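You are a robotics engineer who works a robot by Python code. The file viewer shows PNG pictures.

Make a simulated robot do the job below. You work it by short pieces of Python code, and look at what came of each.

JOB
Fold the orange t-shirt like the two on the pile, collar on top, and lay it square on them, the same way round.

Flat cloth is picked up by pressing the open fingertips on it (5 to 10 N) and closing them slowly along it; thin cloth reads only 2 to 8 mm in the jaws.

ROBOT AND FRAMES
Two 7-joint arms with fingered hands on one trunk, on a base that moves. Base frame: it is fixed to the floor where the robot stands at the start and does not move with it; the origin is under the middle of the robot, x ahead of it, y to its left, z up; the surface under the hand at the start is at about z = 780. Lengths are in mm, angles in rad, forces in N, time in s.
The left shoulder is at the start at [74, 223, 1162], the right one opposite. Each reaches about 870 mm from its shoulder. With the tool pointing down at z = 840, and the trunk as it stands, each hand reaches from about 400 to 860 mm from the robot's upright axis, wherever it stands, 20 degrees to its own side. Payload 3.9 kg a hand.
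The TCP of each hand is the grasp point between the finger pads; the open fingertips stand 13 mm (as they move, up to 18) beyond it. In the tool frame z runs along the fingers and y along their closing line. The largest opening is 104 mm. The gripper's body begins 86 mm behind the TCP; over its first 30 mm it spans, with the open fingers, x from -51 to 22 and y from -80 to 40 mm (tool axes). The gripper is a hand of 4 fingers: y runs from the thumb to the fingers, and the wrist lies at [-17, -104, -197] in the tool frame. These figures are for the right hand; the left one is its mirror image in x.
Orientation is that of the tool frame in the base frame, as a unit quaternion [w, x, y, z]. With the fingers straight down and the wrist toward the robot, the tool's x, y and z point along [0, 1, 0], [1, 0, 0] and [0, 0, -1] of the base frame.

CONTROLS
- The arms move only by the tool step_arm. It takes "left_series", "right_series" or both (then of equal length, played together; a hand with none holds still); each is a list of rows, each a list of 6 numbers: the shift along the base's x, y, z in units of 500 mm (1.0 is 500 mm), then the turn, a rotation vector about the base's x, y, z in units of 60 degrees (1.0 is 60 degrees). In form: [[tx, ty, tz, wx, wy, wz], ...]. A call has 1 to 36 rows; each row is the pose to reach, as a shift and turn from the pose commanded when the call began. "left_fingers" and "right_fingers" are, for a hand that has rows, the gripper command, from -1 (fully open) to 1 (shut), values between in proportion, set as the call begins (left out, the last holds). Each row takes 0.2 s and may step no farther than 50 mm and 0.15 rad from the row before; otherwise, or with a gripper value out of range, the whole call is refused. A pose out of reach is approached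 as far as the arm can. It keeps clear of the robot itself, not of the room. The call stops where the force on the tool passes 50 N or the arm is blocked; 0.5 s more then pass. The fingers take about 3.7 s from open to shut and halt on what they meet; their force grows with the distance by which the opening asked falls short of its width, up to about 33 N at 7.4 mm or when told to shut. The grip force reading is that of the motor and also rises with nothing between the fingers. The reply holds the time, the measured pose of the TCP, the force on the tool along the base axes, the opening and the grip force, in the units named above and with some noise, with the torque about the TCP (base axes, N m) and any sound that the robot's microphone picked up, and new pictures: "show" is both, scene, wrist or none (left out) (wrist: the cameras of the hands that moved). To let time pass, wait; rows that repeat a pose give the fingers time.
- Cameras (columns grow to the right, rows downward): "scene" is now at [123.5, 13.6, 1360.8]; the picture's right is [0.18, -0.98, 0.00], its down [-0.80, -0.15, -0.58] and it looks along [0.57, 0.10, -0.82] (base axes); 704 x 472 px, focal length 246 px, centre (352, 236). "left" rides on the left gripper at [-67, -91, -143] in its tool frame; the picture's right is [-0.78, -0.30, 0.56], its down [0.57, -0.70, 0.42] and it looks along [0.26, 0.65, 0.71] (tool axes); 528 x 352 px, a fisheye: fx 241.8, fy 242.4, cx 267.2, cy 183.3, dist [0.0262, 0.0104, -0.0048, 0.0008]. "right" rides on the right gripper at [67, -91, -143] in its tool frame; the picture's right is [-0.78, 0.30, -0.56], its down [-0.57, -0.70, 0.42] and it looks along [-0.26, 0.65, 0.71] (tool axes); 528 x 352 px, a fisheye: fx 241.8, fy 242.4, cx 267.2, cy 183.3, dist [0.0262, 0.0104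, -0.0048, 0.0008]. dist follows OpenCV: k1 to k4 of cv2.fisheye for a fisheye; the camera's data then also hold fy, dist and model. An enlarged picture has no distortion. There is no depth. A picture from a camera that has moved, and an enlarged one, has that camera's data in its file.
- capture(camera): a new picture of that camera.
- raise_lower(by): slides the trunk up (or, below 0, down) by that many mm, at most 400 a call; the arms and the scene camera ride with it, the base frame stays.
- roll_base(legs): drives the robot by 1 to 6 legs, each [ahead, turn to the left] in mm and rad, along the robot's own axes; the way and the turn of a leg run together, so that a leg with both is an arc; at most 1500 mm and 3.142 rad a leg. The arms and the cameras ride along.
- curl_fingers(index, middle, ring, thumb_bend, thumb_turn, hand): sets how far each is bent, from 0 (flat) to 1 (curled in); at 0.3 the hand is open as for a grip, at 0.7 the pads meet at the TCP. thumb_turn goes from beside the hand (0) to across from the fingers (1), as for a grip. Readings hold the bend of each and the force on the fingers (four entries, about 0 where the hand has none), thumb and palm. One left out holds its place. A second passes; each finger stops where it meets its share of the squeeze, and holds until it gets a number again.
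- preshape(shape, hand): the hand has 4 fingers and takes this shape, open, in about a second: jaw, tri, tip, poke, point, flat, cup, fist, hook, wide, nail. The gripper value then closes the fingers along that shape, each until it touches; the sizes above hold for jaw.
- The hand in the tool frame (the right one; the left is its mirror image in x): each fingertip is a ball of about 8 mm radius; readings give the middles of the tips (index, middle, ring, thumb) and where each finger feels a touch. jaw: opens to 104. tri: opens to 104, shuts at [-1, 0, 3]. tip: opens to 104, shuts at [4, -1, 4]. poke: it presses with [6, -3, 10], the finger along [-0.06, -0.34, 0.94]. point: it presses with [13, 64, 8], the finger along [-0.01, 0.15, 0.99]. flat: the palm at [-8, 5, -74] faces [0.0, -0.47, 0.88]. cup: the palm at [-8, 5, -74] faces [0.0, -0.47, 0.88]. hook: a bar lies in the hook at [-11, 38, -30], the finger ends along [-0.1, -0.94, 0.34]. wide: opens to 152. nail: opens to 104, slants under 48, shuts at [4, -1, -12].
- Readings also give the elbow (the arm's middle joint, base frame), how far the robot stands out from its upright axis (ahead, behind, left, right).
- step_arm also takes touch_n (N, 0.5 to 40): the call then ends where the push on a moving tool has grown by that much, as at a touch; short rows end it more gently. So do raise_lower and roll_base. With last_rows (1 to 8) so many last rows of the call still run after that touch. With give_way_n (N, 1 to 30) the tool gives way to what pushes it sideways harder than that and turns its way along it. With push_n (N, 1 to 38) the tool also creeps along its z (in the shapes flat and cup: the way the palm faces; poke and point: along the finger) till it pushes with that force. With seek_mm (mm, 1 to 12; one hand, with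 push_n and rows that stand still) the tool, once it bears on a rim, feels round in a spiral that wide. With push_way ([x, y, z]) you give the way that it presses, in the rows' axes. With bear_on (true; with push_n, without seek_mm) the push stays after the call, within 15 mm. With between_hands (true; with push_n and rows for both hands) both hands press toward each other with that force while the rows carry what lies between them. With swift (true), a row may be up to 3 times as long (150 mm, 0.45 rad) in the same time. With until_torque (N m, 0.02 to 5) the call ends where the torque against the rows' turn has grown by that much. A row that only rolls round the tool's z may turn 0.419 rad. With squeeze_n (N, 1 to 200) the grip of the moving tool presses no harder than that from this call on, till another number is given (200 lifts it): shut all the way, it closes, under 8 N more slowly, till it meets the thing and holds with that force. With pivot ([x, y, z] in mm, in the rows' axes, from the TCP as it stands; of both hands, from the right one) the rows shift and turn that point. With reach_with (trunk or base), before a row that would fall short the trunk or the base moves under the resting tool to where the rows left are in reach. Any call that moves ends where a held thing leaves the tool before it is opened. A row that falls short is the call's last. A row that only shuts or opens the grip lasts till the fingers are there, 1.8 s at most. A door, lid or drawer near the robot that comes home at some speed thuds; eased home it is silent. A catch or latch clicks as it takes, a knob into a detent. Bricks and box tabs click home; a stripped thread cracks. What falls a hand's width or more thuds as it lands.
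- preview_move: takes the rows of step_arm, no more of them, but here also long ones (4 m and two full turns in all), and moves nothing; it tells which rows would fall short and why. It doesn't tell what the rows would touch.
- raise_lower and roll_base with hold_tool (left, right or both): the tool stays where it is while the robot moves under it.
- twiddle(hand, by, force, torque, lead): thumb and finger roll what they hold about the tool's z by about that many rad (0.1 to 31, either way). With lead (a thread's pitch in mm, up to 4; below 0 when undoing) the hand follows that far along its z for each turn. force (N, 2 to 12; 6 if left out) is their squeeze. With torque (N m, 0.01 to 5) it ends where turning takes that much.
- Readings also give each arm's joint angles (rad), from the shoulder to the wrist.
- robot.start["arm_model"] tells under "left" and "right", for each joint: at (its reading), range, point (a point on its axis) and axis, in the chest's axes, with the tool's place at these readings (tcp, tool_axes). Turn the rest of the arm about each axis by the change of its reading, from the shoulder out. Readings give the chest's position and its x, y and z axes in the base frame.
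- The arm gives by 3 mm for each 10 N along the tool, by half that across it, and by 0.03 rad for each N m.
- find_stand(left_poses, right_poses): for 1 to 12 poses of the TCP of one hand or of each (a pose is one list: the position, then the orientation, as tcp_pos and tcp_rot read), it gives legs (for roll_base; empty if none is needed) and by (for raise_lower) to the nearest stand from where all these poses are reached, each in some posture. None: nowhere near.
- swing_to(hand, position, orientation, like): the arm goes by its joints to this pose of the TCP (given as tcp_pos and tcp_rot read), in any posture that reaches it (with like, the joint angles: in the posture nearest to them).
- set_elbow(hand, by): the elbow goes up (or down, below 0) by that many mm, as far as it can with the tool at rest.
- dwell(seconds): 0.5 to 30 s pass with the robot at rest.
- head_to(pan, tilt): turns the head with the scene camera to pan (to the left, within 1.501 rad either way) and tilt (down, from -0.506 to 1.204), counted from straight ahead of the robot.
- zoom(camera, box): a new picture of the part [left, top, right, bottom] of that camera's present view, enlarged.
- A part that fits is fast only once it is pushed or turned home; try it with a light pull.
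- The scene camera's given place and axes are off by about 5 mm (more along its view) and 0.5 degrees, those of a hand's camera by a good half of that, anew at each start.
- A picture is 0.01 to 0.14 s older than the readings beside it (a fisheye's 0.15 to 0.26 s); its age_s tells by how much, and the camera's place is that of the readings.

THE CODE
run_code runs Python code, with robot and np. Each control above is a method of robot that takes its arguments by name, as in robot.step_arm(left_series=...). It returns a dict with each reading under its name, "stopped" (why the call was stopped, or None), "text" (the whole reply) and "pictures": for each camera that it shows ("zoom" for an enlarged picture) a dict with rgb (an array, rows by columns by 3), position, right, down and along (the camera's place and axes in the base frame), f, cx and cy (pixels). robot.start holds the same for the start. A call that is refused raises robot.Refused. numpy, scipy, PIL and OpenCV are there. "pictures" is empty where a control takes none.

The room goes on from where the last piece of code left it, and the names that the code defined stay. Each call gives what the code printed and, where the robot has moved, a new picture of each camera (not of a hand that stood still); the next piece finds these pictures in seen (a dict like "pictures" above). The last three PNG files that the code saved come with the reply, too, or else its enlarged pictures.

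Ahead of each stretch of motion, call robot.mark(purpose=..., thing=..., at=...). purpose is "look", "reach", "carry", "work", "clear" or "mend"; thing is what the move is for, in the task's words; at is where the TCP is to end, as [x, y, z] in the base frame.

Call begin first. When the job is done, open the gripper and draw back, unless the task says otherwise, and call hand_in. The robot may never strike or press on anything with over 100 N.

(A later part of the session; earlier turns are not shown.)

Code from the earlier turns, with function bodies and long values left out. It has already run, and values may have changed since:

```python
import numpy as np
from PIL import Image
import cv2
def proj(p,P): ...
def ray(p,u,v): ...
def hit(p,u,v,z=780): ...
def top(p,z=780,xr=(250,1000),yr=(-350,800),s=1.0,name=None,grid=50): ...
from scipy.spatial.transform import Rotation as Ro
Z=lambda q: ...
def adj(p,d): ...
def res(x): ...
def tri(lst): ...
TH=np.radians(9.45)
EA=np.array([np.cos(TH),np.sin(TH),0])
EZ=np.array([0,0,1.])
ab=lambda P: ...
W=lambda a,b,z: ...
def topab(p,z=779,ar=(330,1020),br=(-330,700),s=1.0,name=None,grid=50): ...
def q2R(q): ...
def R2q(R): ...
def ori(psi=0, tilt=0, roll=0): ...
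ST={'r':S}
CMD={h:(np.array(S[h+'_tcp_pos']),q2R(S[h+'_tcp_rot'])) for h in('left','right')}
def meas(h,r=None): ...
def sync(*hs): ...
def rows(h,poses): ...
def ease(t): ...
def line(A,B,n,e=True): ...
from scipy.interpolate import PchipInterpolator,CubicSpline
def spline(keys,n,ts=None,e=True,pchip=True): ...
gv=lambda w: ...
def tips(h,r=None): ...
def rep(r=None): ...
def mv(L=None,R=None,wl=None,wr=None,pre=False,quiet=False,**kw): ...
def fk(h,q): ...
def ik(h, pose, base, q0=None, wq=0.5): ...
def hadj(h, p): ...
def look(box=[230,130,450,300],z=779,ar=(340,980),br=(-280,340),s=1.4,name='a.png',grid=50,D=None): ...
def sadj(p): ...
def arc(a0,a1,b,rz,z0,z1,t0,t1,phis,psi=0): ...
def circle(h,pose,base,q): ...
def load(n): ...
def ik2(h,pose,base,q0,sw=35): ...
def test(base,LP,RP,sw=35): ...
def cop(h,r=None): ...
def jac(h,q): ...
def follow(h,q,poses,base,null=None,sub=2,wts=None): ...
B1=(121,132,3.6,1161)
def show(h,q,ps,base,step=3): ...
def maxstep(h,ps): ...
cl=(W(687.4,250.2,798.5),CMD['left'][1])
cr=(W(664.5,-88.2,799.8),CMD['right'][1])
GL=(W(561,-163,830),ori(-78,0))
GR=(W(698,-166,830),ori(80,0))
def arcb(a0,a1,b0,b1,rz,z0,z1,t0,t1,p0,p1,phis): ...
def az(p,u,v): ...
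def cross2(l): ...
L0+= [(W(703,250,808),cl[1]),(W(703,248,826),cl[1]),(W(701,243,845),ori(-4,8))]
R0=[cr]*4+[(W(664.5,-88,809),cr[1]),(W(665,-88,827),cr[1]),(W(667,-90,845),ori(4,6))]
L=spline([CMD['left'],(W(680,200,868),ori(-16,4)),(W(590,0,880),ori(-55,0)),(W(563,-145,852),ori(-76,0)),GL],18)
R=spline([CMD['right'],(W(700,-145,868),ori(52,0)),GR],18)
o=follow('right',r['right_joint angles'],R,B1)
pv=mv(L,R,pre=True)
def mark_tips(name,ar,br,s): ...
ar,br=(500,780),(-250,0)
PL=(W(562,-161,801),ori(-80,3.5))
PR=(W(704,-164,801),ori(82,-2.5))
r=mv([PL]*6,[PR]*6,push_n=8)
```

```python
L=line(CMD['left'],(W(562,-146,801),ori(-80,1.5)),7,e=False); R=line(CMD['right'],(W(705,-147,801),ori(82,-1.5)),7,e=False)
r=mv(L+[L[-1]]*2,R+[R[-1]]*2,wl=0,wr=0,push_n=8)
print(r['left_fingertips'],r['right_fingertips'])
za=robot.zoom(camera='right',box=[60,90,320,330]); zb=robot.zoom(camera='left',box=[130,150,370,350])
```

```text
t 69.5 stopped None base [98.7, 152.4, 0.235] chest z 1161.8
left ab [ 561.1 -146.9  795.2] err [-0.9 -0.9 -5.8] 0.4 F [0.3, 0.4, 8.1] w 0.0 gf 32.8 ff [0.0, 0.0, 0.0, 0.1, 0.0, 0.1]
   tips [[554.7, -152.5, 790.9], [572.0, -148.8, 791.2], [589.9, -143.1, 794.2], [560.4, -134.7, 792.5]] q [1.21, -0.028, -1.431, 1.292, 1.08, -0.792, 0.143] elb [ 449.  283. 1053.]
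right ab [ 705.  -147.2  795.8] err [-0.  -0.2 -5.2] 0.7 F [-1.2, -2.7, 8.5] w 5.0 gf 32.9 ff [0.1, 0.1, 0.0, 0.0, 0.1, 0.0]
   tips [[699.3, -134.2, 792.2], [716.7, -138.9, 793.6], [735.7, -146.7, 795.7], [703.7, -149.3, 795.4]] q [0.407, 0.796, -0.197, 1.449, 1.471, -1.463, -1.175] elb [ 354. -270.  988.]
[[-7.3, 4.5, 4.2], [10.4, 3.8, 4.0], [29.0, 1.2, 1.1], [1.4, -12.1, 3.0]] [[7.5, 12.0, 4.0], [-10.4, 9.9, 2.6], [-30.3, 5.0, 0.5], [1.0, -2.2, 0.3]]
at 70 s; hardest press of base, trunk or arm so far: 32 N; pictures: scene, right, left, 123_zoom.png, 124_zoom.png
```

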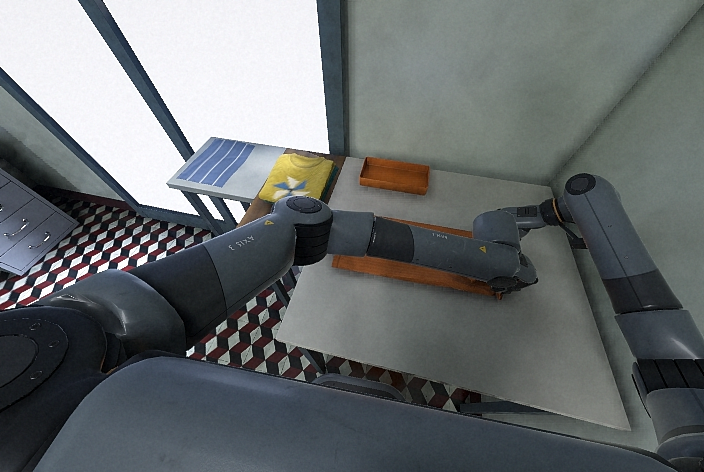

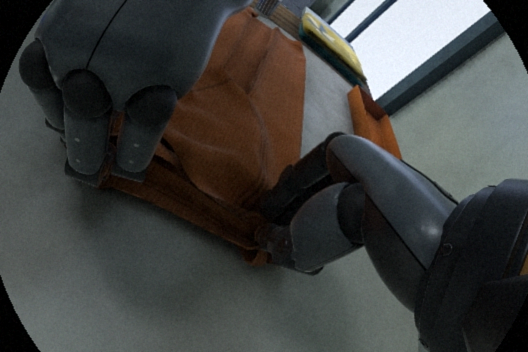

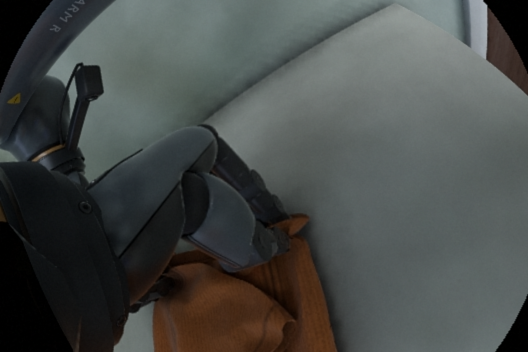

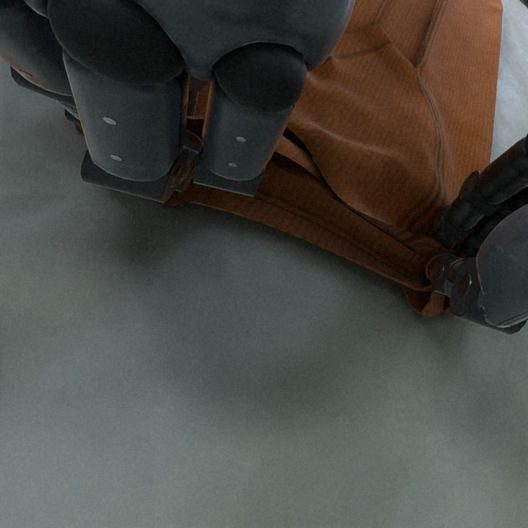

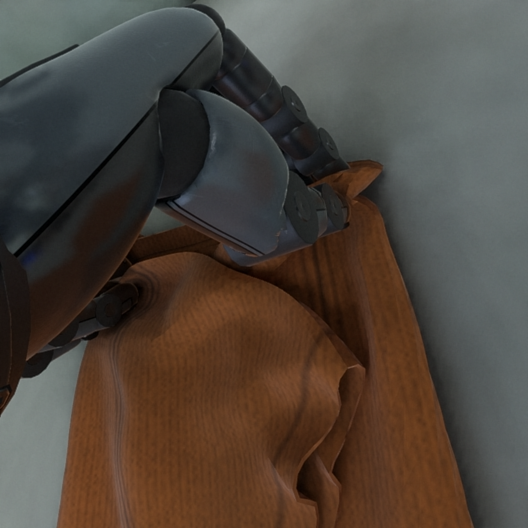

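```python
for h in('left','right'):
    CMD[h]=(np.r_[CMD[h][0][:2],meas(h)[0][2]-4],CMD[h][1])
ph=np.array([3,8,15,24,34,45,56,67,78,90,102,113,124,135,146,156,165,172,177,180])
HFL=arcb(562,551,-146,207,150,796,820,0,22,-80,-90,ph); HFR=arcb(705,694,-147,217,150,796,820,0,22,82,92,ph)
print(maxstep('left',HFL),maxstep('right',HFR))
show('right',ST['r']['right_joint angles'],HFR,B1,step=5)
robot.mark(purpose='work',thing='fold the collar half of the orange t-shirt onto the hem',at=[float(v) for v in HFR[-1][0]])
pv=mv(HFL,HFR,pre=True)
if 'every row is in reach' in pv['text']:
    r=mv(HFL[:10],HFR[:10])
    q=robot.zoom(camera='scene',box=[320,150,540,310])
```

```text
(np.float64(37.2), 0.033) (np.float64(38.3), 0.033)
  r 0 [ 705. -147.  804.] [ 0.42  0.81 -0.21  1.48  1.45 -1.48 -1.13] elb [ 355. -272.  991.] wr [ 707. -251. 1001.] 0.0
  r 5 [703. -94. 906.] [ 0.55  0.85 -0.24  1.7   1.44 -1.62 -0.86] elb [ 383. -272. 1017.] wr [ 710. -180. 1111.] 0.0
  r 10 [698.  73. 957.] [ 0.87  0.63 -0.52  1.73  1.3  -1.69 -0.52] elb [ 456. -192. 1038.] wr [ 711.   13. 1172.] 0.0
  r 15 [694. 201. 880.] [ 1.02  0.32 -0.81  1.41  1.13 -1.55 -0.48] elb [ 480.  -91. 1037.] wr [ 712.  167. 1100.] 0.0
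  r 19 [694. 217. 820.] [ 1.02  0.23 -0.91  1.24  1.08 -1.47 -0.53] elb [ 475.  -64. 1029.] wr [ 714.  194. 1041.] 0.0
  min elbow b -278 max err 0.0 min j2 0.23 min j6 -1.69
every row is in reach
left fingertips at the last pose, as now bent (base frame): [[503.0, 289.0, 816.0], [521.0, 291.0, 818.0], [538.0, 299.0, 819.0], [509.0, 305.0, 814.0]]
right fingertips at the last pose, as now bent (base frame): [[639.0, 335.0, 811.0], [658.0, 338.0, 812.0], [677.0, 339.0, 816.0], [648.0, 326.0, 820.0]]
t 73.0 stopped None base [98.7, 152.4, 0.235] chest z 1161.7
left ab [556.1  30.4 957.5] err [-0.4 -0.1 -0.5] 0.3 F [0.9, 0.1, 0.1] w 0.0 gf 33.3 ff [0.0, 0.1, 0.0, 0.0, 0.1, 0.0]
   tips [[549.2, 24.6, 954.4], [567.1, 25.7, 953.2], [585.1, 31.4, 956.1], [558.7, 38.3, 954.4]] q [1.086, 0.728, -1.077, 2.112, 1.372, -0.883, -0.038] elb [ 436.  498. 1091.]
right ab [699.4  36.9 956.7] err [-0.1  1.9 -1.3] 0.3 F [-0.8, 0.0, -0.2] w 1.9 gf 32.6 ff [0.0, 0.0, 0.1, 0.0, 0.1, 0.0]
   tips [[692.6, 48.3, 950.4], [711.2, 44.1, 951.2], [729.0, 36.9, 956.1], [698.3, 34.7, 956.8]] q [0.799, 0.689, -0.447, 1.759, 1.333, -1.682, -0.571] elb [ 442. -214. 1034.]
at 73 s; hardest press of base, trunk or arm so far: 32 N; pictures: scene, right, left, 128_zoom.png
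```

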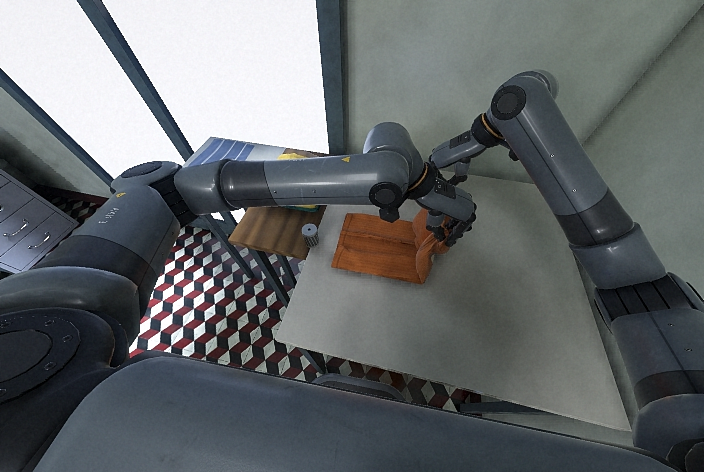

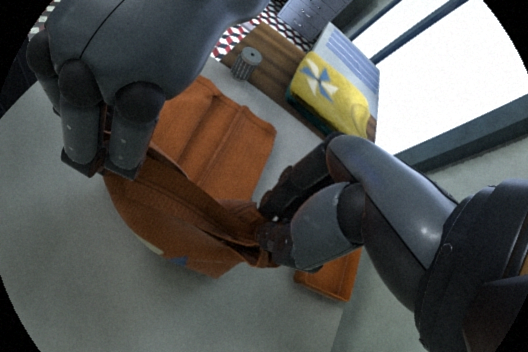

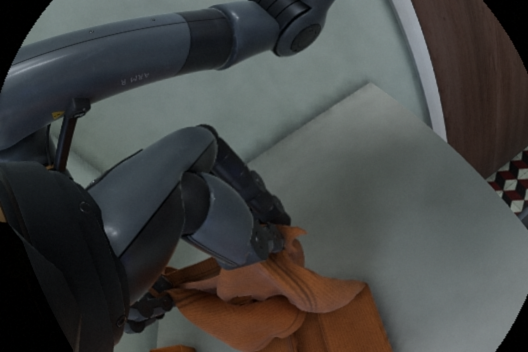

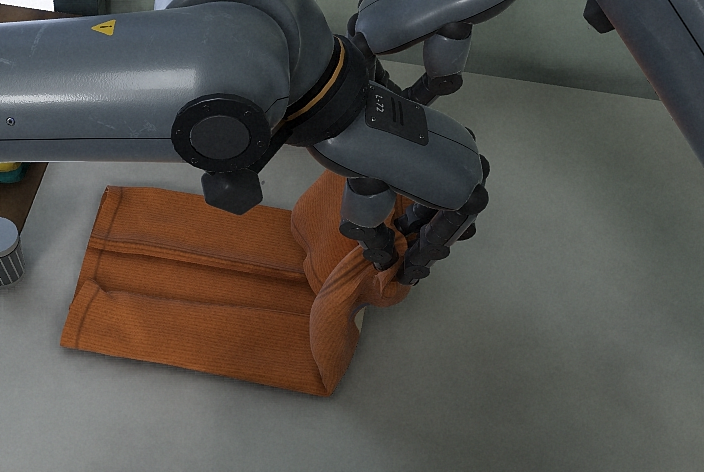

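```python
za=robot.zoom(camera='right',box=[70,60,310,300]); zb=robot.zoom(camera='left',box=[150,190,400,352])
```

```text
at 74 s; hardest press of base, trunk or arm so far: 32 N; pictures: 130_zoom.png, 131_zoom.png
```

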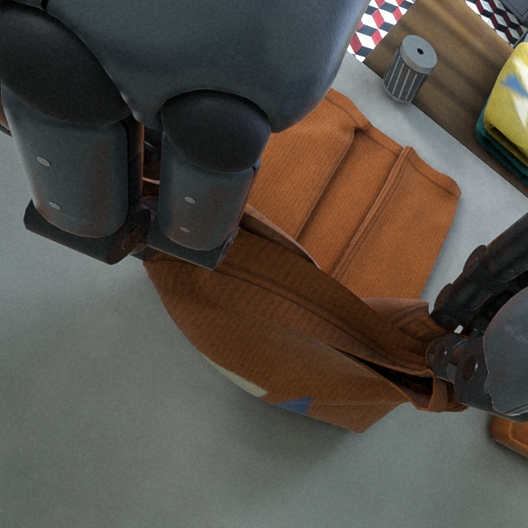

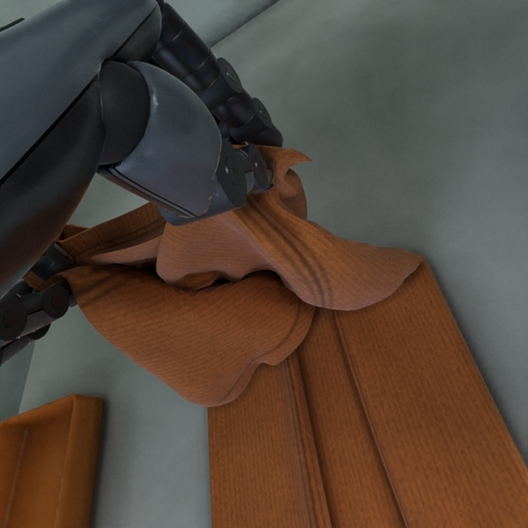

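```python
ph2=np.array([96,104,113,122,131,140,149,157,164,170,175,178,180])
HFL2=arcb(562,551,-146,207,168,796,820,0,22,-80,-90,ph2); HFR2=arcb(705,694,-147,217,168,796,820,0,22,82,92,ph2)
print(maxstep('left',HFL2),[np.round(ab(p[0])).tolist() for p in HFL2])
r=mv(HFL2[:6],HFR2[:6])
q=robot.zoom(camera='scene',box=[310,170,470,300]); za=robot.zoom(camera='right',box=[40,60,320,340]); zb=robot.zoom(camera='left',box=[150,170,400,352])
```

```text
(np.float64(27.1), 0.021) [[556.0, 49.0, 976.0], [555.0, 73.0, 974.0], [554.0, 99.0, 967.0], [554.0, 124.0, 957.0], [553.0, 146.0, 943.0], [552.0, 166.0, 925.0], [552.0, 182.0, 905.0], [551.0, 193.0, 885.0], [551.0, 200.0, 866.0], [551.0, 204.0, 849.0], [551.0, 206.0, 835.0], [551.0, 207.0, 826.0], [551.0, 207.0, 820.0]]
t 76.1 stopped None base [98.7, 152.4, 0.235] chest z 1162.2
left ab [552.2 166.  924.4] err [-0.   0.3 -0.8] 0.4 F [0.8, 0.0, 0.0] w 0.0 gf 33.4 ff [0.0, 0.0, 0.0, 0.0, 0.0, 0.1]
   tips [[545.1, 160.2, 921.8], [563.0, 160.4, 920.7], [581.3, 165.7, 923.2], [555.2, 173.4, 920.6]] q [0.768, 1.11, -0.857, 2.229, 1.778, -0.819, -0.581] elb [ 339.  595. 1090.]
right ab [695.2 174.5 923.8] err [-0.1  0.1 -1.4] 0.3 F [-0.7, 0.0, -0.2] w 1.9 gf 33.1 ff [0.0, 0.1, 0.0, 0.0, 0.0, 0.1]
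   tips [[687.7, 184.9, 916.5], [706.5, 181.7, 917.4], [724.7, 176.0, 922.8], [694.2, 172.3, 924.1]] q [1.007, 0.405, -0.724, 1.531, 1.178, -1.621, -0.456] elb [ 482. -117. 1045.]
at 76 s; hardest press of base, trunk or arm so far: 32 N; pictures: scene, right, left, 133_zoom.png, 134_zoom.png, 135_zoom.png
```

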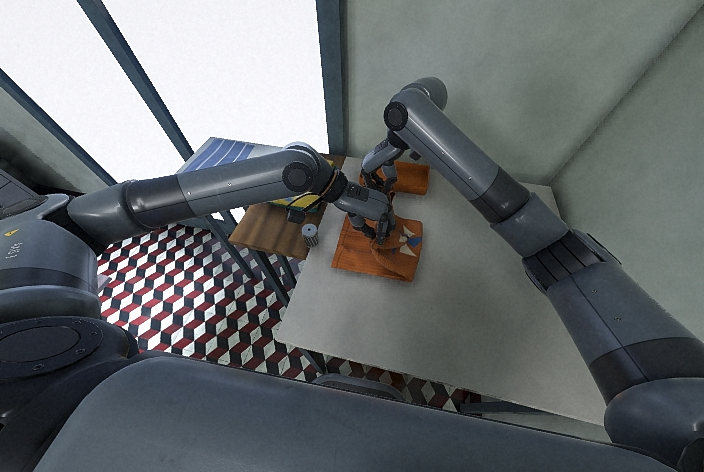

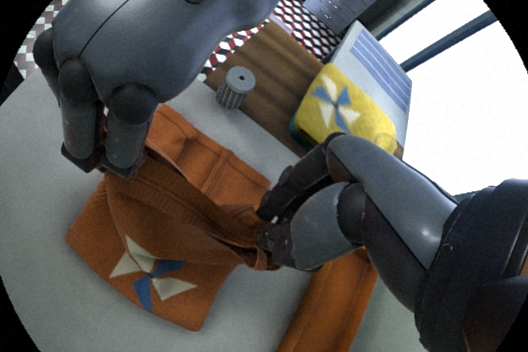

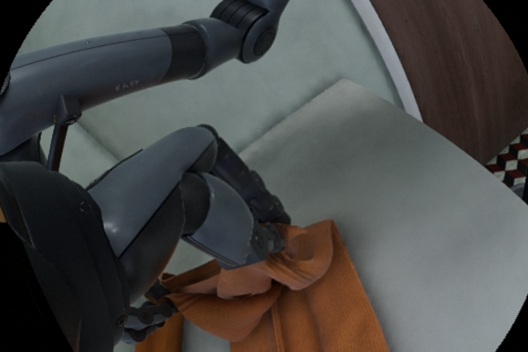

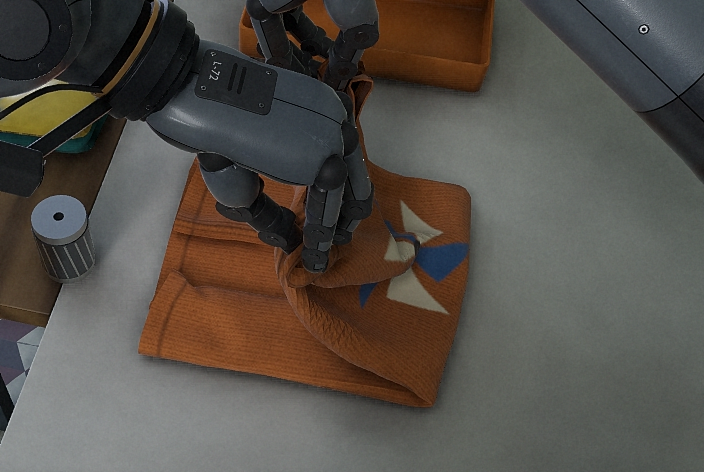

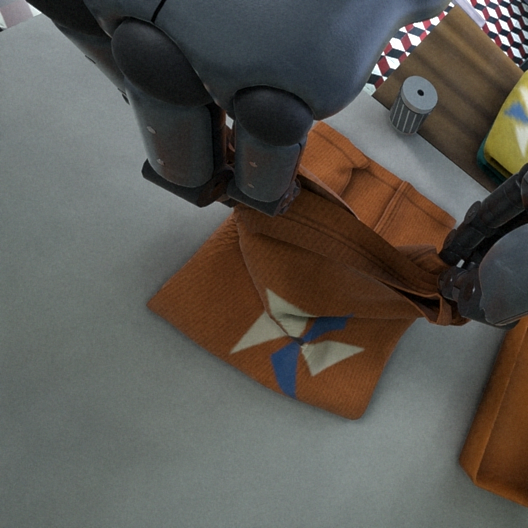

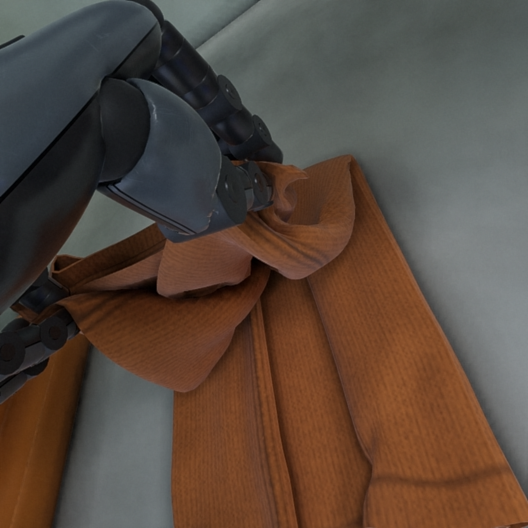

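```python
r=mv(HFL2[6:11],HFR2[6:11])
za=robot.zoom(camera='right',box=[20,80,320,352]); zb=robot.zoom(camera='left',box=[150,150,400,352])
p=look(box=[310,180,460,300],z=790,ar=(480,790),br=(-20,340),s=2.2,grid=20)
Image.fromarray(Z(za)['rgb']).save('b.png');Image.fromarray(Z(zb)['rgb']).save('c.png')
```

```text
t 77.6 stopped None base [98.7, 152.4, 0.235] chest z 1162.6
left ab [551.1 206.9 834. ] err [ 0.   0.6 -0.6] 0.4 F [0.7, 0.2, 0.6] w 0.0 gf 33.0 ff [0.1, 0.1, 0.0, 0.0, 0.0, 0.1]
   tips [[543.7, 201.2, 831.8], [561.6, 200.7, 830.9], [580.1, 205.4, 833.2], [554.3, 213.9, 829.6]] q [0.555, 1.084, -0.841, 2.065, 1.934, -0.808, -1.021] elb [ 305.  599. 1052.]
right ab [694.3 216.9 833. ] err [ 0.3  0.6 -1.6] 0.2 F [-0.9, -0.3, -0.1] w 1.9 gf 33.0 ff [0.0, 0.0, 0.0, 0.1, 0.0, 0.0]
   tips [[686.5, 226.4, 825.0], [705.4, 224.0, 825.9], [723.8, 219.3, 831.5], [693.2, 214.6, 833.7]] q [1.021, 0.239, -0.888, 1.272, 1.084, -1.482, -0.524] elb [ 476.  -67. 1032.]
at 78 s; hardest press of base, trunk or arm so far: 32 N; pictures: scene, right, left, a.png, b.png, c.png
```

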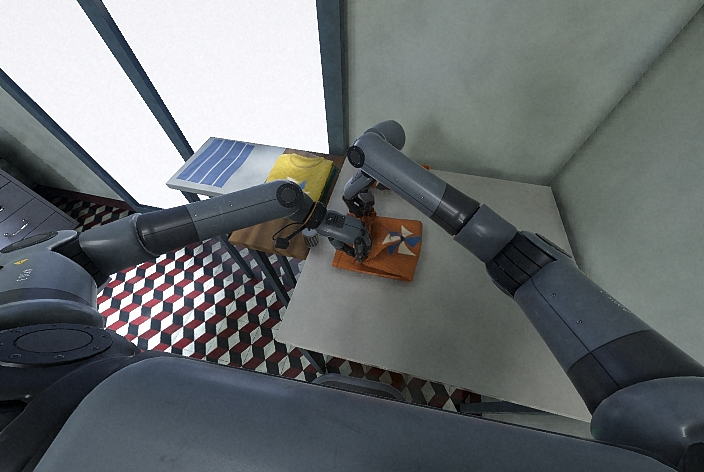

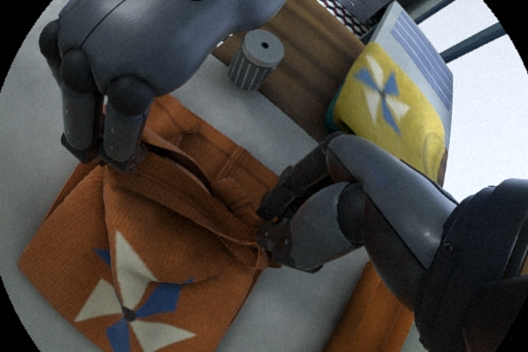

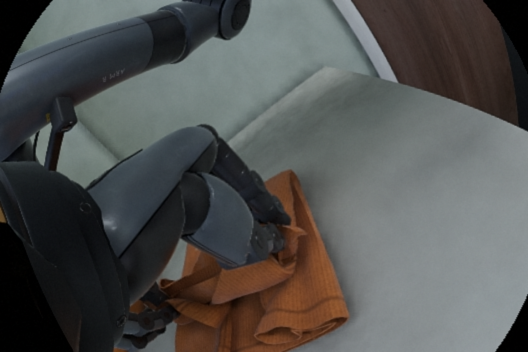

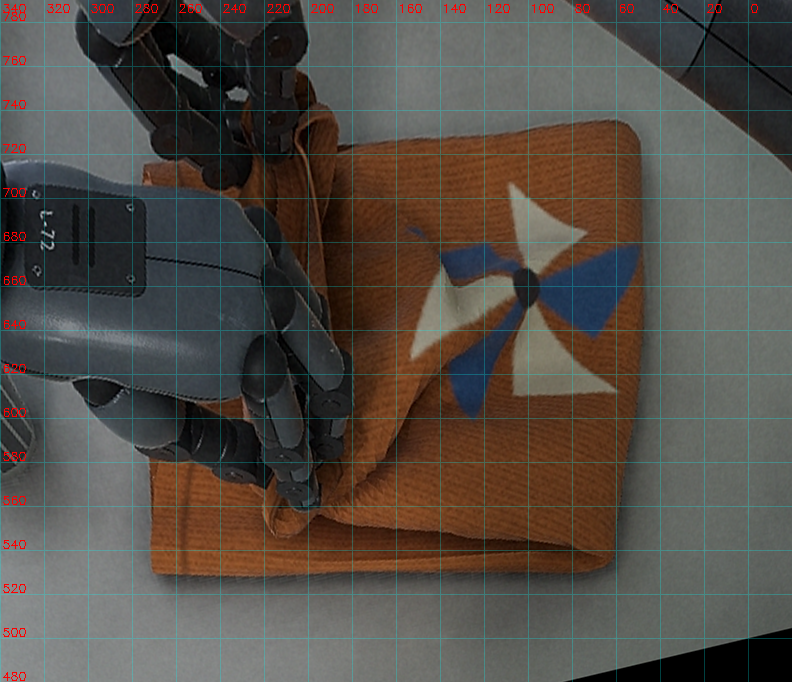

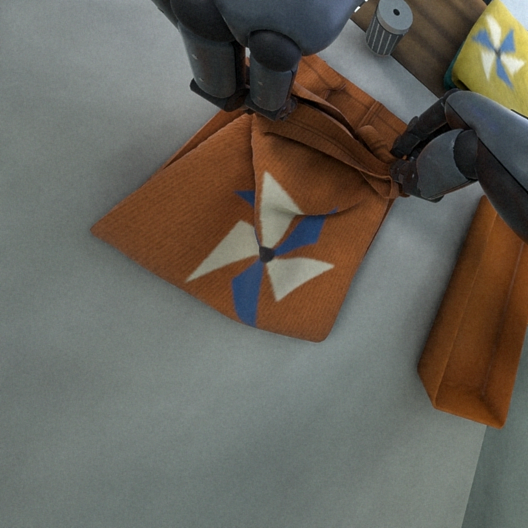

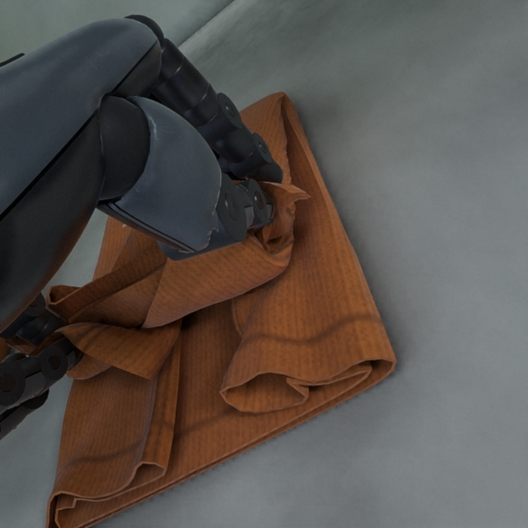

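```python
def ob(psi,t): return Ro.from_rotvec(-EA*np.radians(t))*ori(psi,0)
L=line(CMD['left'],(W(544,202,818),ob(-90,22)),4); R=line(CMD['right'],(W(697,220,820),ob(92,22)),4)
r=mv(L,R)
L=spline([CMD['left'],(W(544,210,820),ob(-90,17)),(W(544,228,821),ob(-90,8))],7,e=False)
R=spline([CMD['right'],(W(697,228,821),ob(92,17)),(W(697,246,822),ob(92,8))],7,e=False)
r=mv(L,R,wl=32,wr=32)
za=robot.zoom(camera='right',box=[20,80,320,352]); zb=robot.zoom(camera='left',box=[150,150,400,352])
p=look(box=[310,180,460,300],z=795,ar=(480,790),br=(-20,340),s=2.2,grid=20)
Image.fromarray(Z(za)['rgb']).save('b.png');Image.fromarray(Z(zb)['rgb']).save('c.png')
```

```text
t 78.9 stopped None base [98.7, 152.4, 0.235] chest z 1162.6
left ab [544.6 202.8 817.9] err [ 0.6  0.8 -0.1] 0.4 F [2.1, 0.9, 1.4] w 0.0 gf 33.0 ff [0.0, 0.0, 0.0, 0.0, 0.0, 0.0]
   tips [[537.3, 197.1, 815.7], [555.2, 196.6, 814.9], [574.4, 202.5, 816.6], [547.9, 209.8, 813.5]] q [0.527, 1.065, -0.86, 2.058, 1.908, -0.782, -1.045] elb [ 301.  596. 1044.]
right ab [696.8 221.4 818.3] err [-0.2  1.4 -1.7] 0.3 F [-2.0, -0.4, 0.5] w 1.9 gf 33.1 ff [0.1, 0.1, 0.1, 0.0, 0.0, 0.0]
   tips [[689.0, 230.8, 810.2], [707.8, 228.4, 811.1], [726.2, 223.7, 816.8], [695.7, 219.1, 819.0]] q [1.025, 0.211, -0.908, 1.213, 1.073, -1.452, -0.541] elb [ 475.  -59. 1031.]
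t 80.6 stopped None base [98.7, 152.4, 0.235] chest z 1163.1
left ab [544.1 228.3 820.3] err [ 0.1  0.3 -0.7] 0.2 F [0.1, -0.1, 0.1] w 32.4 gf 0.1 ff [0.1, 0.1, 0.1, 0.0, 0.0, 0.1]
   tips [[534.7, 203.0, 819.7], [554.9, 203.9, 819.7], [575.9, 204.6, 824.1], [543.7, 252.7, 814.3]] q [0.661, 1.138, -0.977, 2.145, 1.679, -0.838, -0.78] elb [ 317.  603. 1076.]
right ab [698.  246.  820.9] err [ 1.   0.  -1.1] 0.3 F [-0.1, 0.0, 0.1] w 33.1 gf 0.0 ff [0.1, 0.0, 0.1, 0.0, 0.0, 0.0]
   tips [[688.0, 268.6, 813.7], [707.7, 269.9, 813.0], [729.0, 271.4, 817.7], [698.8, 221.3, 821.4]] q [0.939, 0.23, -0.813, 1.276, 1.129, -1.318, -0.62] elb [ 464.  -73. 1013.]
at 81 s; hardest press of base, trunk or arm so far: 32 N; pictures: scene, right, left, a.png, b.png, c.png
```

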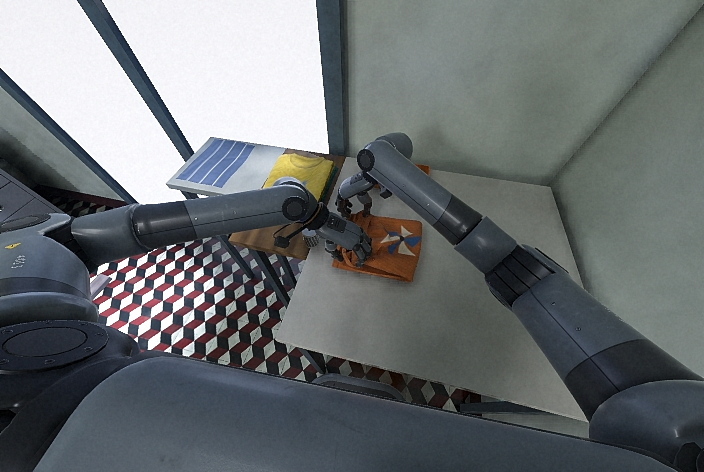

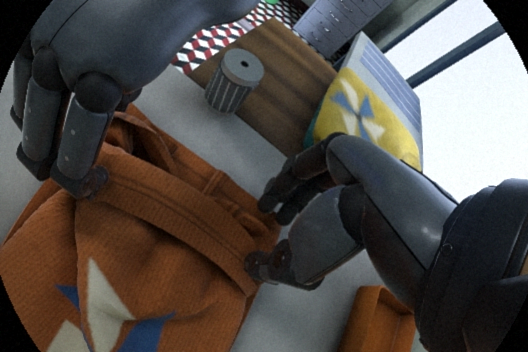

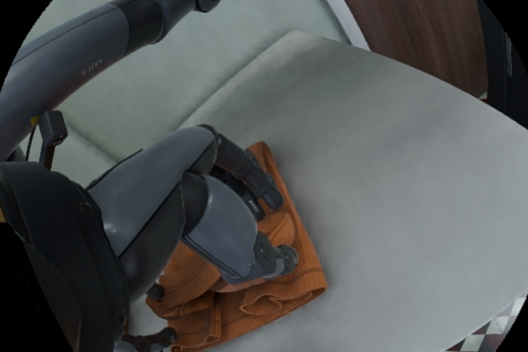

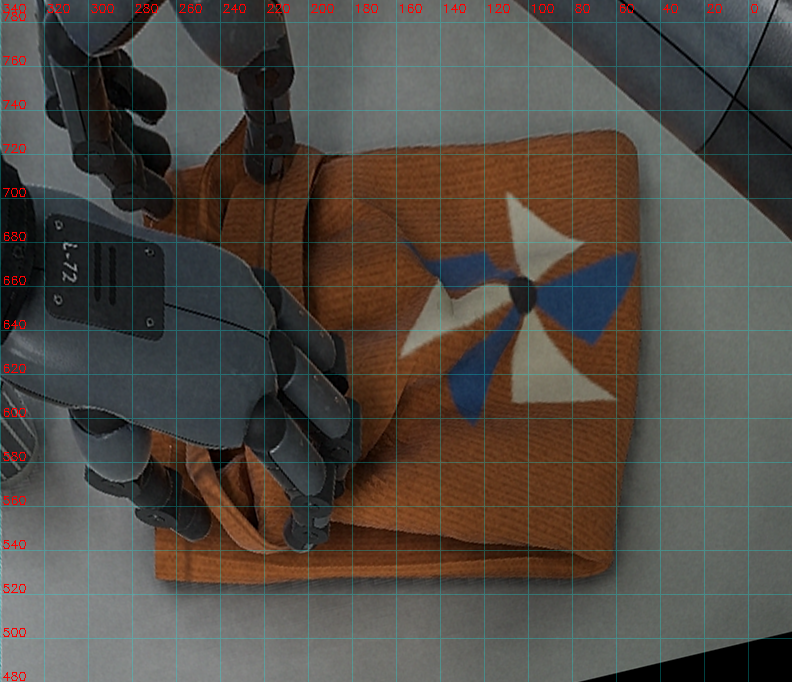

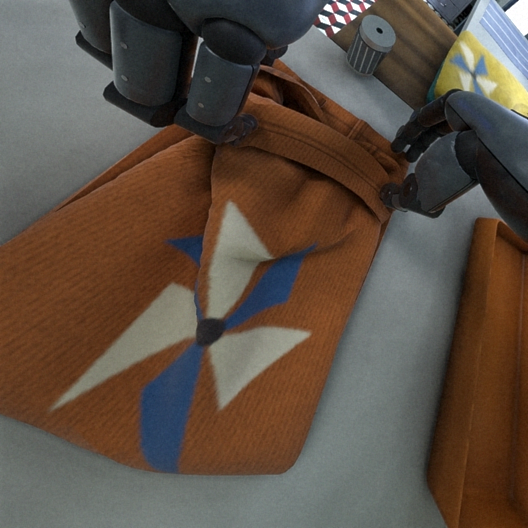

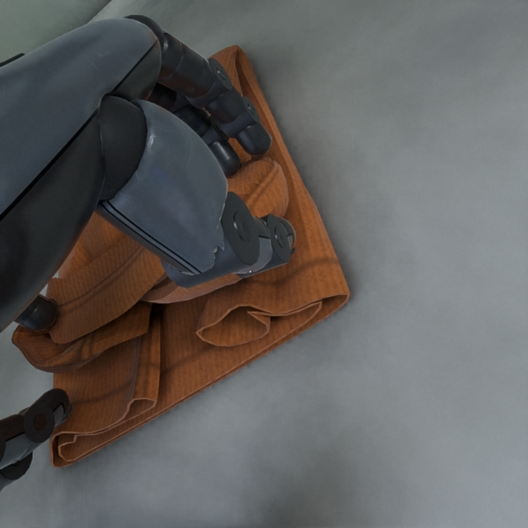

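```python
robot.mark(purpose='work',thing='smooth the collar of the orange t-shirt',at=[float(v) for v in W(697,308,822)])
L=spline([CMD['left'],(W(546,262,819),ob(-90,2)),(W(548,298,821),ob(-90,0)),(W(548,308,845),ob(-90,0)),(W(545,290,885),ob(-82,0))],15)
R=spline([CMD['right'],(W(694,276,819),ob(92,2)),(W(692,308,821),ob(92,2)),(W(694,316,845),ob(92,2)),(W(705,280,890),ob(94,0))],15)
r=mv(L,R)
za=robot.zoom(camera='right',box=[20,80,320,352]); zb=robot.zoom(camera='left',box=[150,120,400,352])
p=look(box=[310,180,460,300],z=795,ar=(480,790),br=(-20,340),s=2.2,grid=20)
Image.fromarray(Z(za)['rgb']).save('b.png');Image.fromarray(Z(zb)['rgb']).save('c.png')
```

```text
t 84.0 stopped None base [98.7, 152.4, 0.235] chest z 1161.8
left ab [545.4 290.1 884.6] err [ 0.4  0.1 -0.4] 0.2 F [0.0, 0.1, 0.2] w 32.4 gf 0.0 ff [0.1, 0.0, 0.0, 0.0, 0.0, 0.0]
   tips [[539.7, 264.0, 880.6], [559.5, 267.8, 880.6], [580.3, 270.8, 885.0], [541.6, 314.8, 882.1]] q [0.724, 1.386, -0.883, 2.293, 1.723, -0.901, -0.574] elb [ 290.  630. 1140.]
right ab [704.7 279.9 888.7] err [-0.3 -0.1 -1.3] 0.3 F [0.1, 0.0, 0.1] w 33.1 gf 0.0 ff [0.0, 0.1, 0.1, 0.0, 0.0, 0.1]
   tips [[694.0, 302.9, 884.7], [713.6, 305.0, 884.1], [734.9, 306.5, 889.0], [706.4, 255.3, 885.8]] q [1.028, 0.23, -0.742, 1.285, 1.258, -1.314, -0.637] elb [ 479.  -65. 1036.]
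at 84 s; hardest press of base, trunk or arm so far: 32 N; pictures: scene, right, left, a.png, b.png, c.png
```

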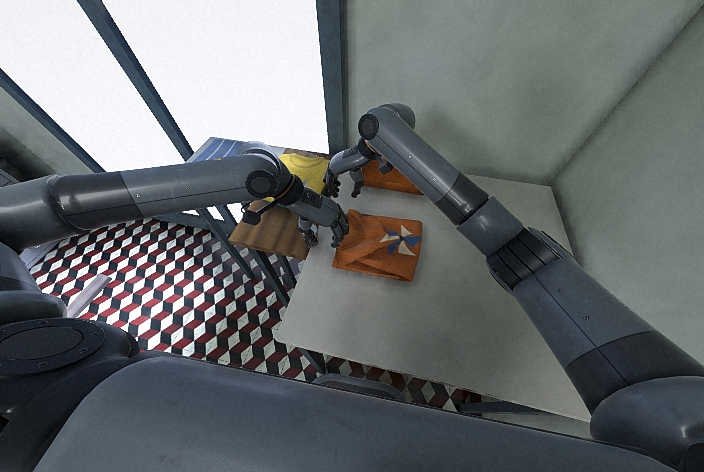

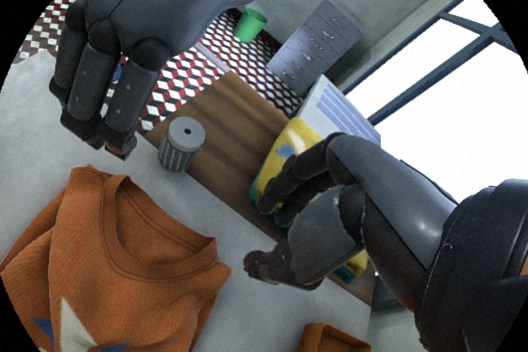

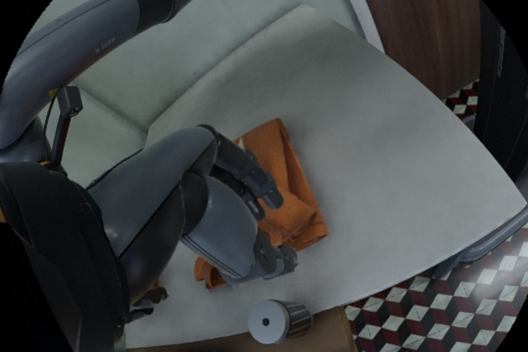

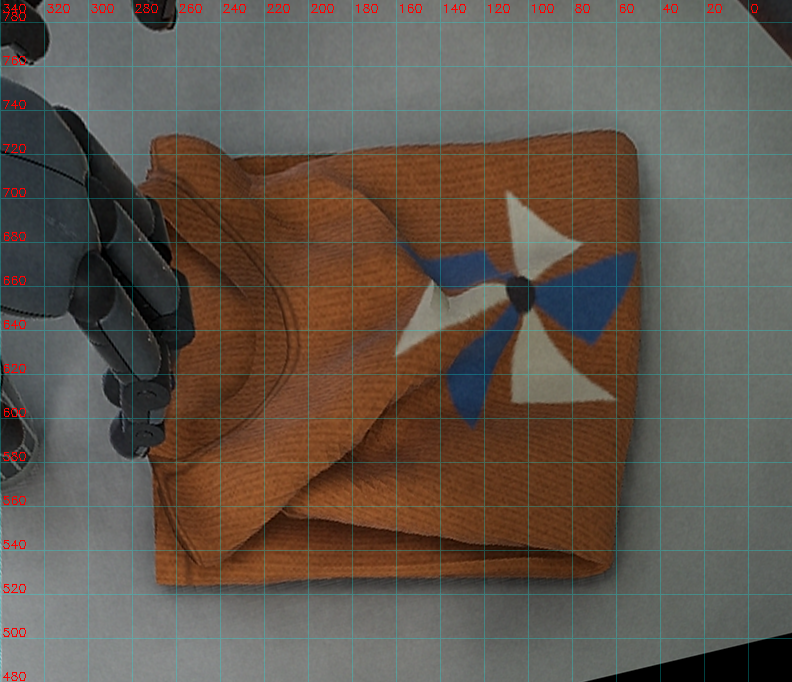

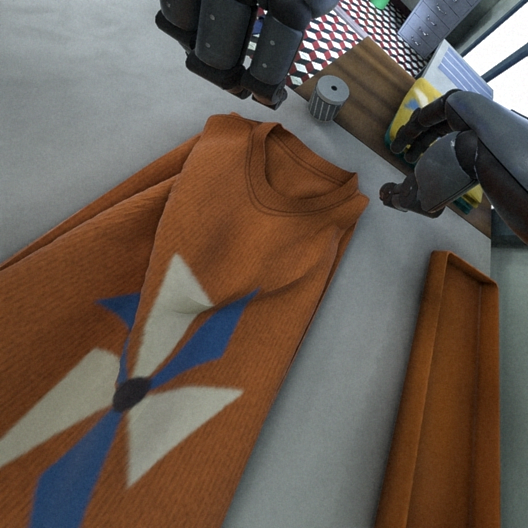

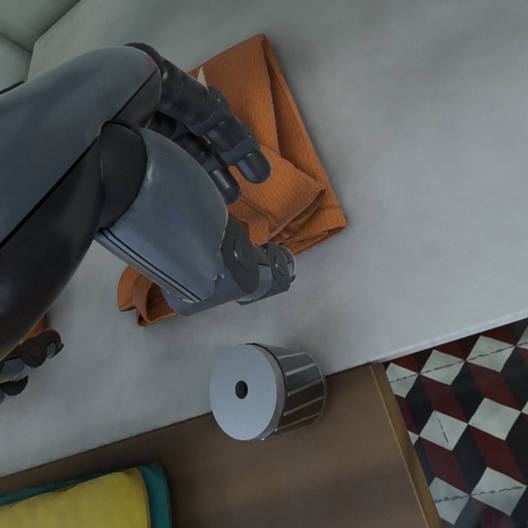

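```python
for zc in (1161,1230,1290):
  for psi in (45,60,70):
    row=[]
    for sw in (40,60,80,100):
        q,e,pts,s=ik2('left',(W(565,80,800),ori(psi,-10)),(121,132,3.6,zc),[0.7,0.3,-1.4,1.4,0.3,-1.6,2.0],sw)
        row.append(f"sw{round(s)} e{e:.0f} q{np.round(q,2).tolist()}")
    print(zc,psi,*row,sep='\n   ')
for zc in (1161,1230,1290):
    q,e,pts,s=ik2('right',(W(698,75,800),ori(110,-10)),(121,132,3.6,zc),ST['r']['right_joint angles'],45); print(zc,np.round(q,2),e,s,np.round(pts[3]),np.linalg.norm(pts[5]-pts[1]))
```

```text
1161
   45
   sw84 e0 q[1.27, 0.16, -1.7, 1.74, 0.77, -1.98, 2.62]
   sw84 e0 q[1.27, 0.16, -1.7, 1.74, 0.77, -1.98, 2.62]
   sw84 e0 q[1.27, 0.16, -1.7, 1.74, 0.77, -1.98, 2.62]
   sw100 e0 q[1.48, 0.15, -1.82, 1.76, 0.99, -1.84, 2.75]
1161
   60
   sw92 e0 q[1.39, 0.08, -1.72, 1.61, 1.07, -1.98, 2.85]
   sw92 e0 q[1.39, 0.08, -1.72, 1.61, 1.07, -1.98, 2.85]
   sw92 e0 q[1.39, 0.08, -1.72, 1.61, 1.07, -1.98, 2.85]
   sw100 e0 q[1.48, 0.07, -1.77, 1.62, 1.18, -1.9, 2.89]
1161
   70
   sw96 e0 q[1.43, 0.03, -1.71, 1.51, 1.24, -1.98, 2.97]
   sw96 e0 q[1.43, 0.03, -1.71, 1.51, 1.24, -1.98, 2.97]
   sw96 e0 q[1.43, 0.03, -1.71, 1.51, 1.24, -1.98, 2.97]
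   sw96 e0 q[1.43, 0.03, -1.71, 1.51, 1.24, -1.98, 2.97]
1230
   45
   sw46 e0 q[0.72, 0.04, -1.49, 1.45, 0.08, -1.98, 2.23]
   sw60 e0 q[0.89, 0.08, -1.61, 1.5, 0.33, -1.96, 2.4]
   sw80 e0 q[1.14, 0.09, -1.79, 1.56, 0.64, -1.88, 2.6]
   sw90 e0 q[1.26, 0.07, -1.87, 1.58, 0.79, -1.81, 2.69]
1230
   60
   sw75 e0 q[1.1, -0.0, -1.7, 1.4, 0.75, -1.98, 2.73]
   sw75 e0 q[1.1, -0.0, -1.7, 1.4, 0.75, -1.98, 2.73]
   sw80 e0 q[1.15, -0.0, -1.74, 1.41, 0.83, -1.95, 2.76]
   sw100 e0 q[1.38, -0.03, -1.89, 1.44, 1.11, -1.8, 2.88]
1230
   70
   sw80 e0 q[1.17, -0.06, -1.71, 1.3, 0.95, -1.98, 2.86]
   sw80 e0 q[1.17, -0.06, -1.71, 1.3, 0.95, -1.98, 2.86]
   sw80 e0 q[1.17, -0.06, -1.71, 1.3, 0.95, -1.98, 2.86]
   sw99 e0 q[1.36, -0.08, -1.86, 1.32, 1.21, -1.84, 2.95]
1290
   45
   sw43 e0 q[0.65, -0.02, -1.53, 1.24, 0.03, -1.83, 2.26]
   sw60 e0 q[0.84, 0.01, -1.7, 1.3, 0.3, -1.82, 2.43]
   sw76 e0 q[1.02, 0.01, -1.84, 1.35, 0.55, -1.77, 2.58]
   sw84 e0 q[1.11, -0.0, -1.92, 1.37, 0.66, -1.73, 2.65]
1290
   60
   sw40 e0 q[0.69, -0.14, -1.48, 1.06, 0.15, -1.91, 2.43]
   sw60 e0 q[0.88, -0.1, -1.67, 1.14, 0.49, -1.89, 2.6]
   sw76 e0 q[1.04, -0.1, -1.81, 1.18, 0.74, -1.83, 2.72]
   sw89 e0 q[1.17, -0.11, -1.92, 1.21, 0.93, -1.76, 2.8]
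1290
   70
   sw43 e0 q[0.77, -0.21, -1.49, 0.95, 0.35, -1.95, 2.59]
   sw60 e0 q[0.91, -0.18, -1.64, 1.01, 0.62, -1.92, 2.71]
   sw80 e0 q[1.08, -0.17, -1.82, 1.06, 0.91, -1.84, 2.82]
   sw100 e0 q[1.26, -0.2, -1.98, 1.09, 1.18, -1.72, 2.91]
1161 [ 0.71  0.5  -0.48  1.29  1.55 -1.54 -1.33] 1.437902168933655e-05 45.004758743762274 [ 430. -171.  987.] 576.197113955416
1230 [ 0.71  0.42 -0.53  1.09  1.52 -1.47 -1.49] 2.1252618802722583e-05 45.004680070901045 [ 431. -150. 1048.] 602.4977003769826
1290 [ 0.78  0.32 -0.57  0.77  1.52 -1.4  -1.69] 5.287672319597954e-05 45.00061580948907 [ 442. -115. 1112.] 630.2458775859604
at 84 s; hardest press of base, trunk or arm so far: 32 N; pictures: none, as the robot has not moved
```

```python
sync()
GL=(W(557,77,832),ori(52,-9)); GR=(W(706,69,832),ori(112,-8))
def yawpath(keys,n,e=True):
    # keys: (a,b,z,psi,tilt)
    K=np.array(keys,float); d=np.linalg.norm(np.diff(K[:,:3],axis=0),axis=1)+3*np.abs(np.diff(K[:,3]))+3*np.abs(np.diff(K[:,4]))+1e-3
    f=PchipInterpolator(np.r_[0,np.cumsum(d)]/d.sum(),K); out=[]
    for i in range(1,n+1):
        t=i/n; t=(0.5*ease(t)+0.5*t) if e else t; v=f(t); out.append((W(*v[:3]),ori(v[3],v[4])))
    return out
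LA=yawpath([(545.4,290,884.6,-82,0),(550,190,880,-20,0),(556,92,858,42,-6),(557,77,832,52,-9)],21)
RA=yawpath([(704.7,280,888.7,94,0),(712,170,882,103,-2),(707,82,858,111,-7),(706,69,832,112,-8)],21)
print(maxstep('left',LA),maxstep('right',RA))
ql=show('left',ST['r']['left_joint angles'],LA,B1,step=4); qr=show('right',ST['r']['right_joint angles'],RA,B1,step=7)
# two-hand frame
def frame(a,b,z,Psi,T): return W(a,b,z),Ro.from_rotvec(EZ*(TH+np.radians(Psi)))*Ro.from_rotvec([0,np.radians(T),0])
def rel(F,P): return F[1].inv().apply(P[0]-F[0]),F[1].inv()*P[1]
def app(F,O): return F[0]+F[1].apply(O[0]),F[1]*O[1]
F0=frame(633,90,800,92,0)
OL=rel(F0,(W(567,91,800),ori(52,-15))); OR=rel(F0,(W(699,86,800),ori(112,-15)))
keys=[(633,90,800,92,0),(633,100,880,92,10),(635,130,980,85,15),(650,200,1070,60,10),(740,360,1090,25,-10),(850,450,1075,5,-28),(885,465,1040,1,-32),(810,465,930,1,-25),(730,465,840,1,-15)]
LP=[app(frame(*k),OL) for k in keys]; RP=[app(frame(*k),OR) for k in keys]
r_=mv(LA[1::2]+[LA[-1]]+LP,RA[1::2]+[RA[-1]]+RP,pre=True)
```

```text
(np.float64(13.7), 0.148) (np.float64(13.9), 0.025)
  l 0 [546. 284. 885.] [ 0.72  1.39 -0.9   2.33  1.64 -0.86 -0.45] elb [ 289.  630. 1140.] wr [ 540.  389. 1081.] 0.0
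  l 4 [547. 245. 884.] [ 0.66  1.3  -0.98  2.45  1.01 -0.86  0.33] elb [ 294.  624. 1110.] wr [ 500.  340. 1080.] 0.0
  l 8 [550. 195. 880.] [ 0.63  0.96 -1.09  2.44  0.43 -1.32  1.05] elb [ 331.  573. 1030.] wr [ 460.  252. 1077.] 0.0
  l 12 [553. 142. 874.] [ 0.71  0.52 -1.23  2.23  0.16 -1.87  1.58] elb [378. 468. 973.] wr [ 442.  138. 1068.] 0.0
  l 16 [556.  99. 861.] [ 0.75  0.17 -1.28  1.89  0.08 -2.    1.96] elb [390. 366. 955.] wr [ 446.   36. 1051.] 45.5
  l 20 [557.  77. 832.] [ 0.74 -0.03 -1.29  1.61  0.05 -2.    2.16] elb [379. 312. 949.] wr [ 456.  -21. 1017.] 64.3
  l 20 [557.  77. 832.] [ 0.74 -0.03 -1.29  1.61  0.05 -2.    2.16] elb [379. 312. 949.] wr [ 456.  -21. 1017.] 64.3
  min elbow b 312 max err 64.3 min j2 -0.03 min j6 -2.0
  r 0 [705. 273. 889.] [ 1.02  0.24 -0.73  1.3   1.27 -1.32 -0.65] elb [ 478.  -71. 1034.] wr [ 730.  170. 1085.] 0.0
  r 7 [712. 195. 884.] [ 0.94  0.39 -0.65  1.38  1.39 -1.43 -0.85] elb [ 471. -120. 1026.] wr [ 749.   91. 1079.] 0.0
  r 14 [709. 104. 869.] [ 0.83  0.53 -0.54  1.39  1.56 -1.55 -1.13] elb [ 454. -169. 1017.] wr [ 765.   -6. 1055.] 0.0
  r 20 [706.  69. 832.] [ 0.78  0.55 -0.52  1.31  1.61 -1.57 -1.3 ] elb [ 444. -179. 1008.] wr [ 771.  -46. 1012.] 0.0
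  min elbow b -179 max err 0.0 min j2 0.24 min j6 -1.58
every row is in reach
left fingertips at the last pose, as now bent (base frame): [[650.0, 624.0, 846.0], [659.0, 642.0, 850.0], [667.0, 660.0, 857.0], [617.0, 656.0, 827.0]]
right fingertips at the last pose, as now bent (base frame): [[665.0, 533.0, 846.0], [675.0, 516.0, 848.0], [683.0, 497.0, 853.0], [633.0, 502.0, 824.0]]
at 84 s; hardest press of base, trunk or arm so far: 32 N; pictures: scene
```

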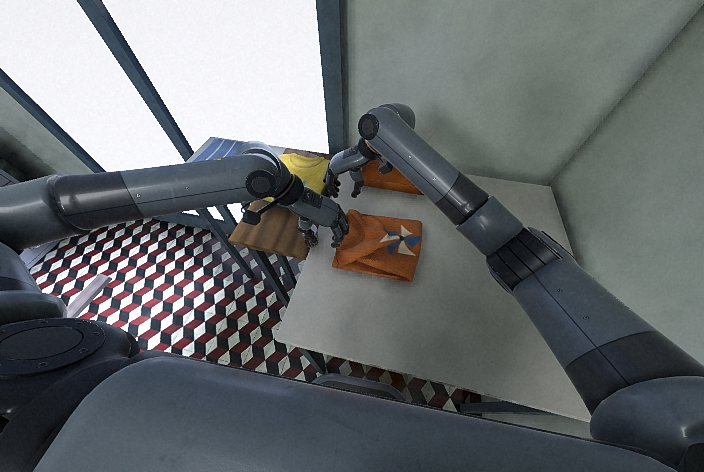

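```python
robot.mark(purpose='reach',thing='folded edge of the orange t-shirt',at=[float(v) for v in W(706,69,800)])
LA=yawpath([(545.4,290,884.6,-82,0),(550,190,880,-20,0),(556,92,858,42,-6),(557,77,832,52,-9)],23)
RA=yawpath([(704.7,280,888.7,94,0),(712,170,882,103,-2),(707,82,858,111,-7),(706,69,832,112,-8)],23)
r=mv(LA,RA,wl=50,wr=50)
print(r['text'].split('right_elbow')[1])
```

```text
t 89.1 stopped None base [98.7, 152.4, 0.235] chest z 1162.1
left ab [556.6  77.4 831.6] err [-0.4  0.4 -0.4] 0.3 F [0.2, 0.3, 0.6] w 49.7 gf 0.1 ff [0.1, 0.1, 0.0, 0.1, 0.0, 0.0]
   tips [[584.9, 97.4, 832.9], [568.5, 110.8, 832.5], [551.6, 123.0, 837.2], [536.6, 51.4, 823.0]] q [1.407, 0.157, -1.674, 1.772, 1.014, -2.0, 2.78] elb [ 477.  320. 1111.]
right ab [705.9  69.8 831.1] err [-0.1  0.8 -0.9] 0.4 F [-0.1, 0.0, 0.3] w 48.2 gf 0.0 ff [0.0, 0.0, 0.0, 0.0, 0.0, 0.0]
   tips [[684.7, 95.4, 831.6], [704.0, 103.9, 832.2], [723.5, 112.4, 836.0], [718.9, 38.8, 823.1]] q [0.775, 0.543, -0.513, 1.302, 1.6, -1.574, -1.307] elb [ 443. -177. 1007.]
: [466.1, -102.0, 1007.0]
left joints allow a turn about the tool's z of: [3.665, -0.175]
right joints allow a turn about the tool's z of: [0.698, -0.524]
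trunk travel left (down, up): [-615.0, 325.0]
robot x, y, heading: [98.7, 152.4, 0.235]
stands out: [690.0, 240.0, 290.0, 410.0]
chest position: [97.6, 149.5, 1162.1]
chest axes: [[0.9741, 0.2262, -0.0002], [-0.2262, 0.9741, 0.0003], [0.0002, -0.0002, 1.0]]
head pan, tilt: [0.182, 0.953]
hardest press of base, trunk or arm so far: 32 N
stops so far: 2
at 89 s; hardest press of base, trunk or arm so far: 32 N; pictures: scene, right, left
```

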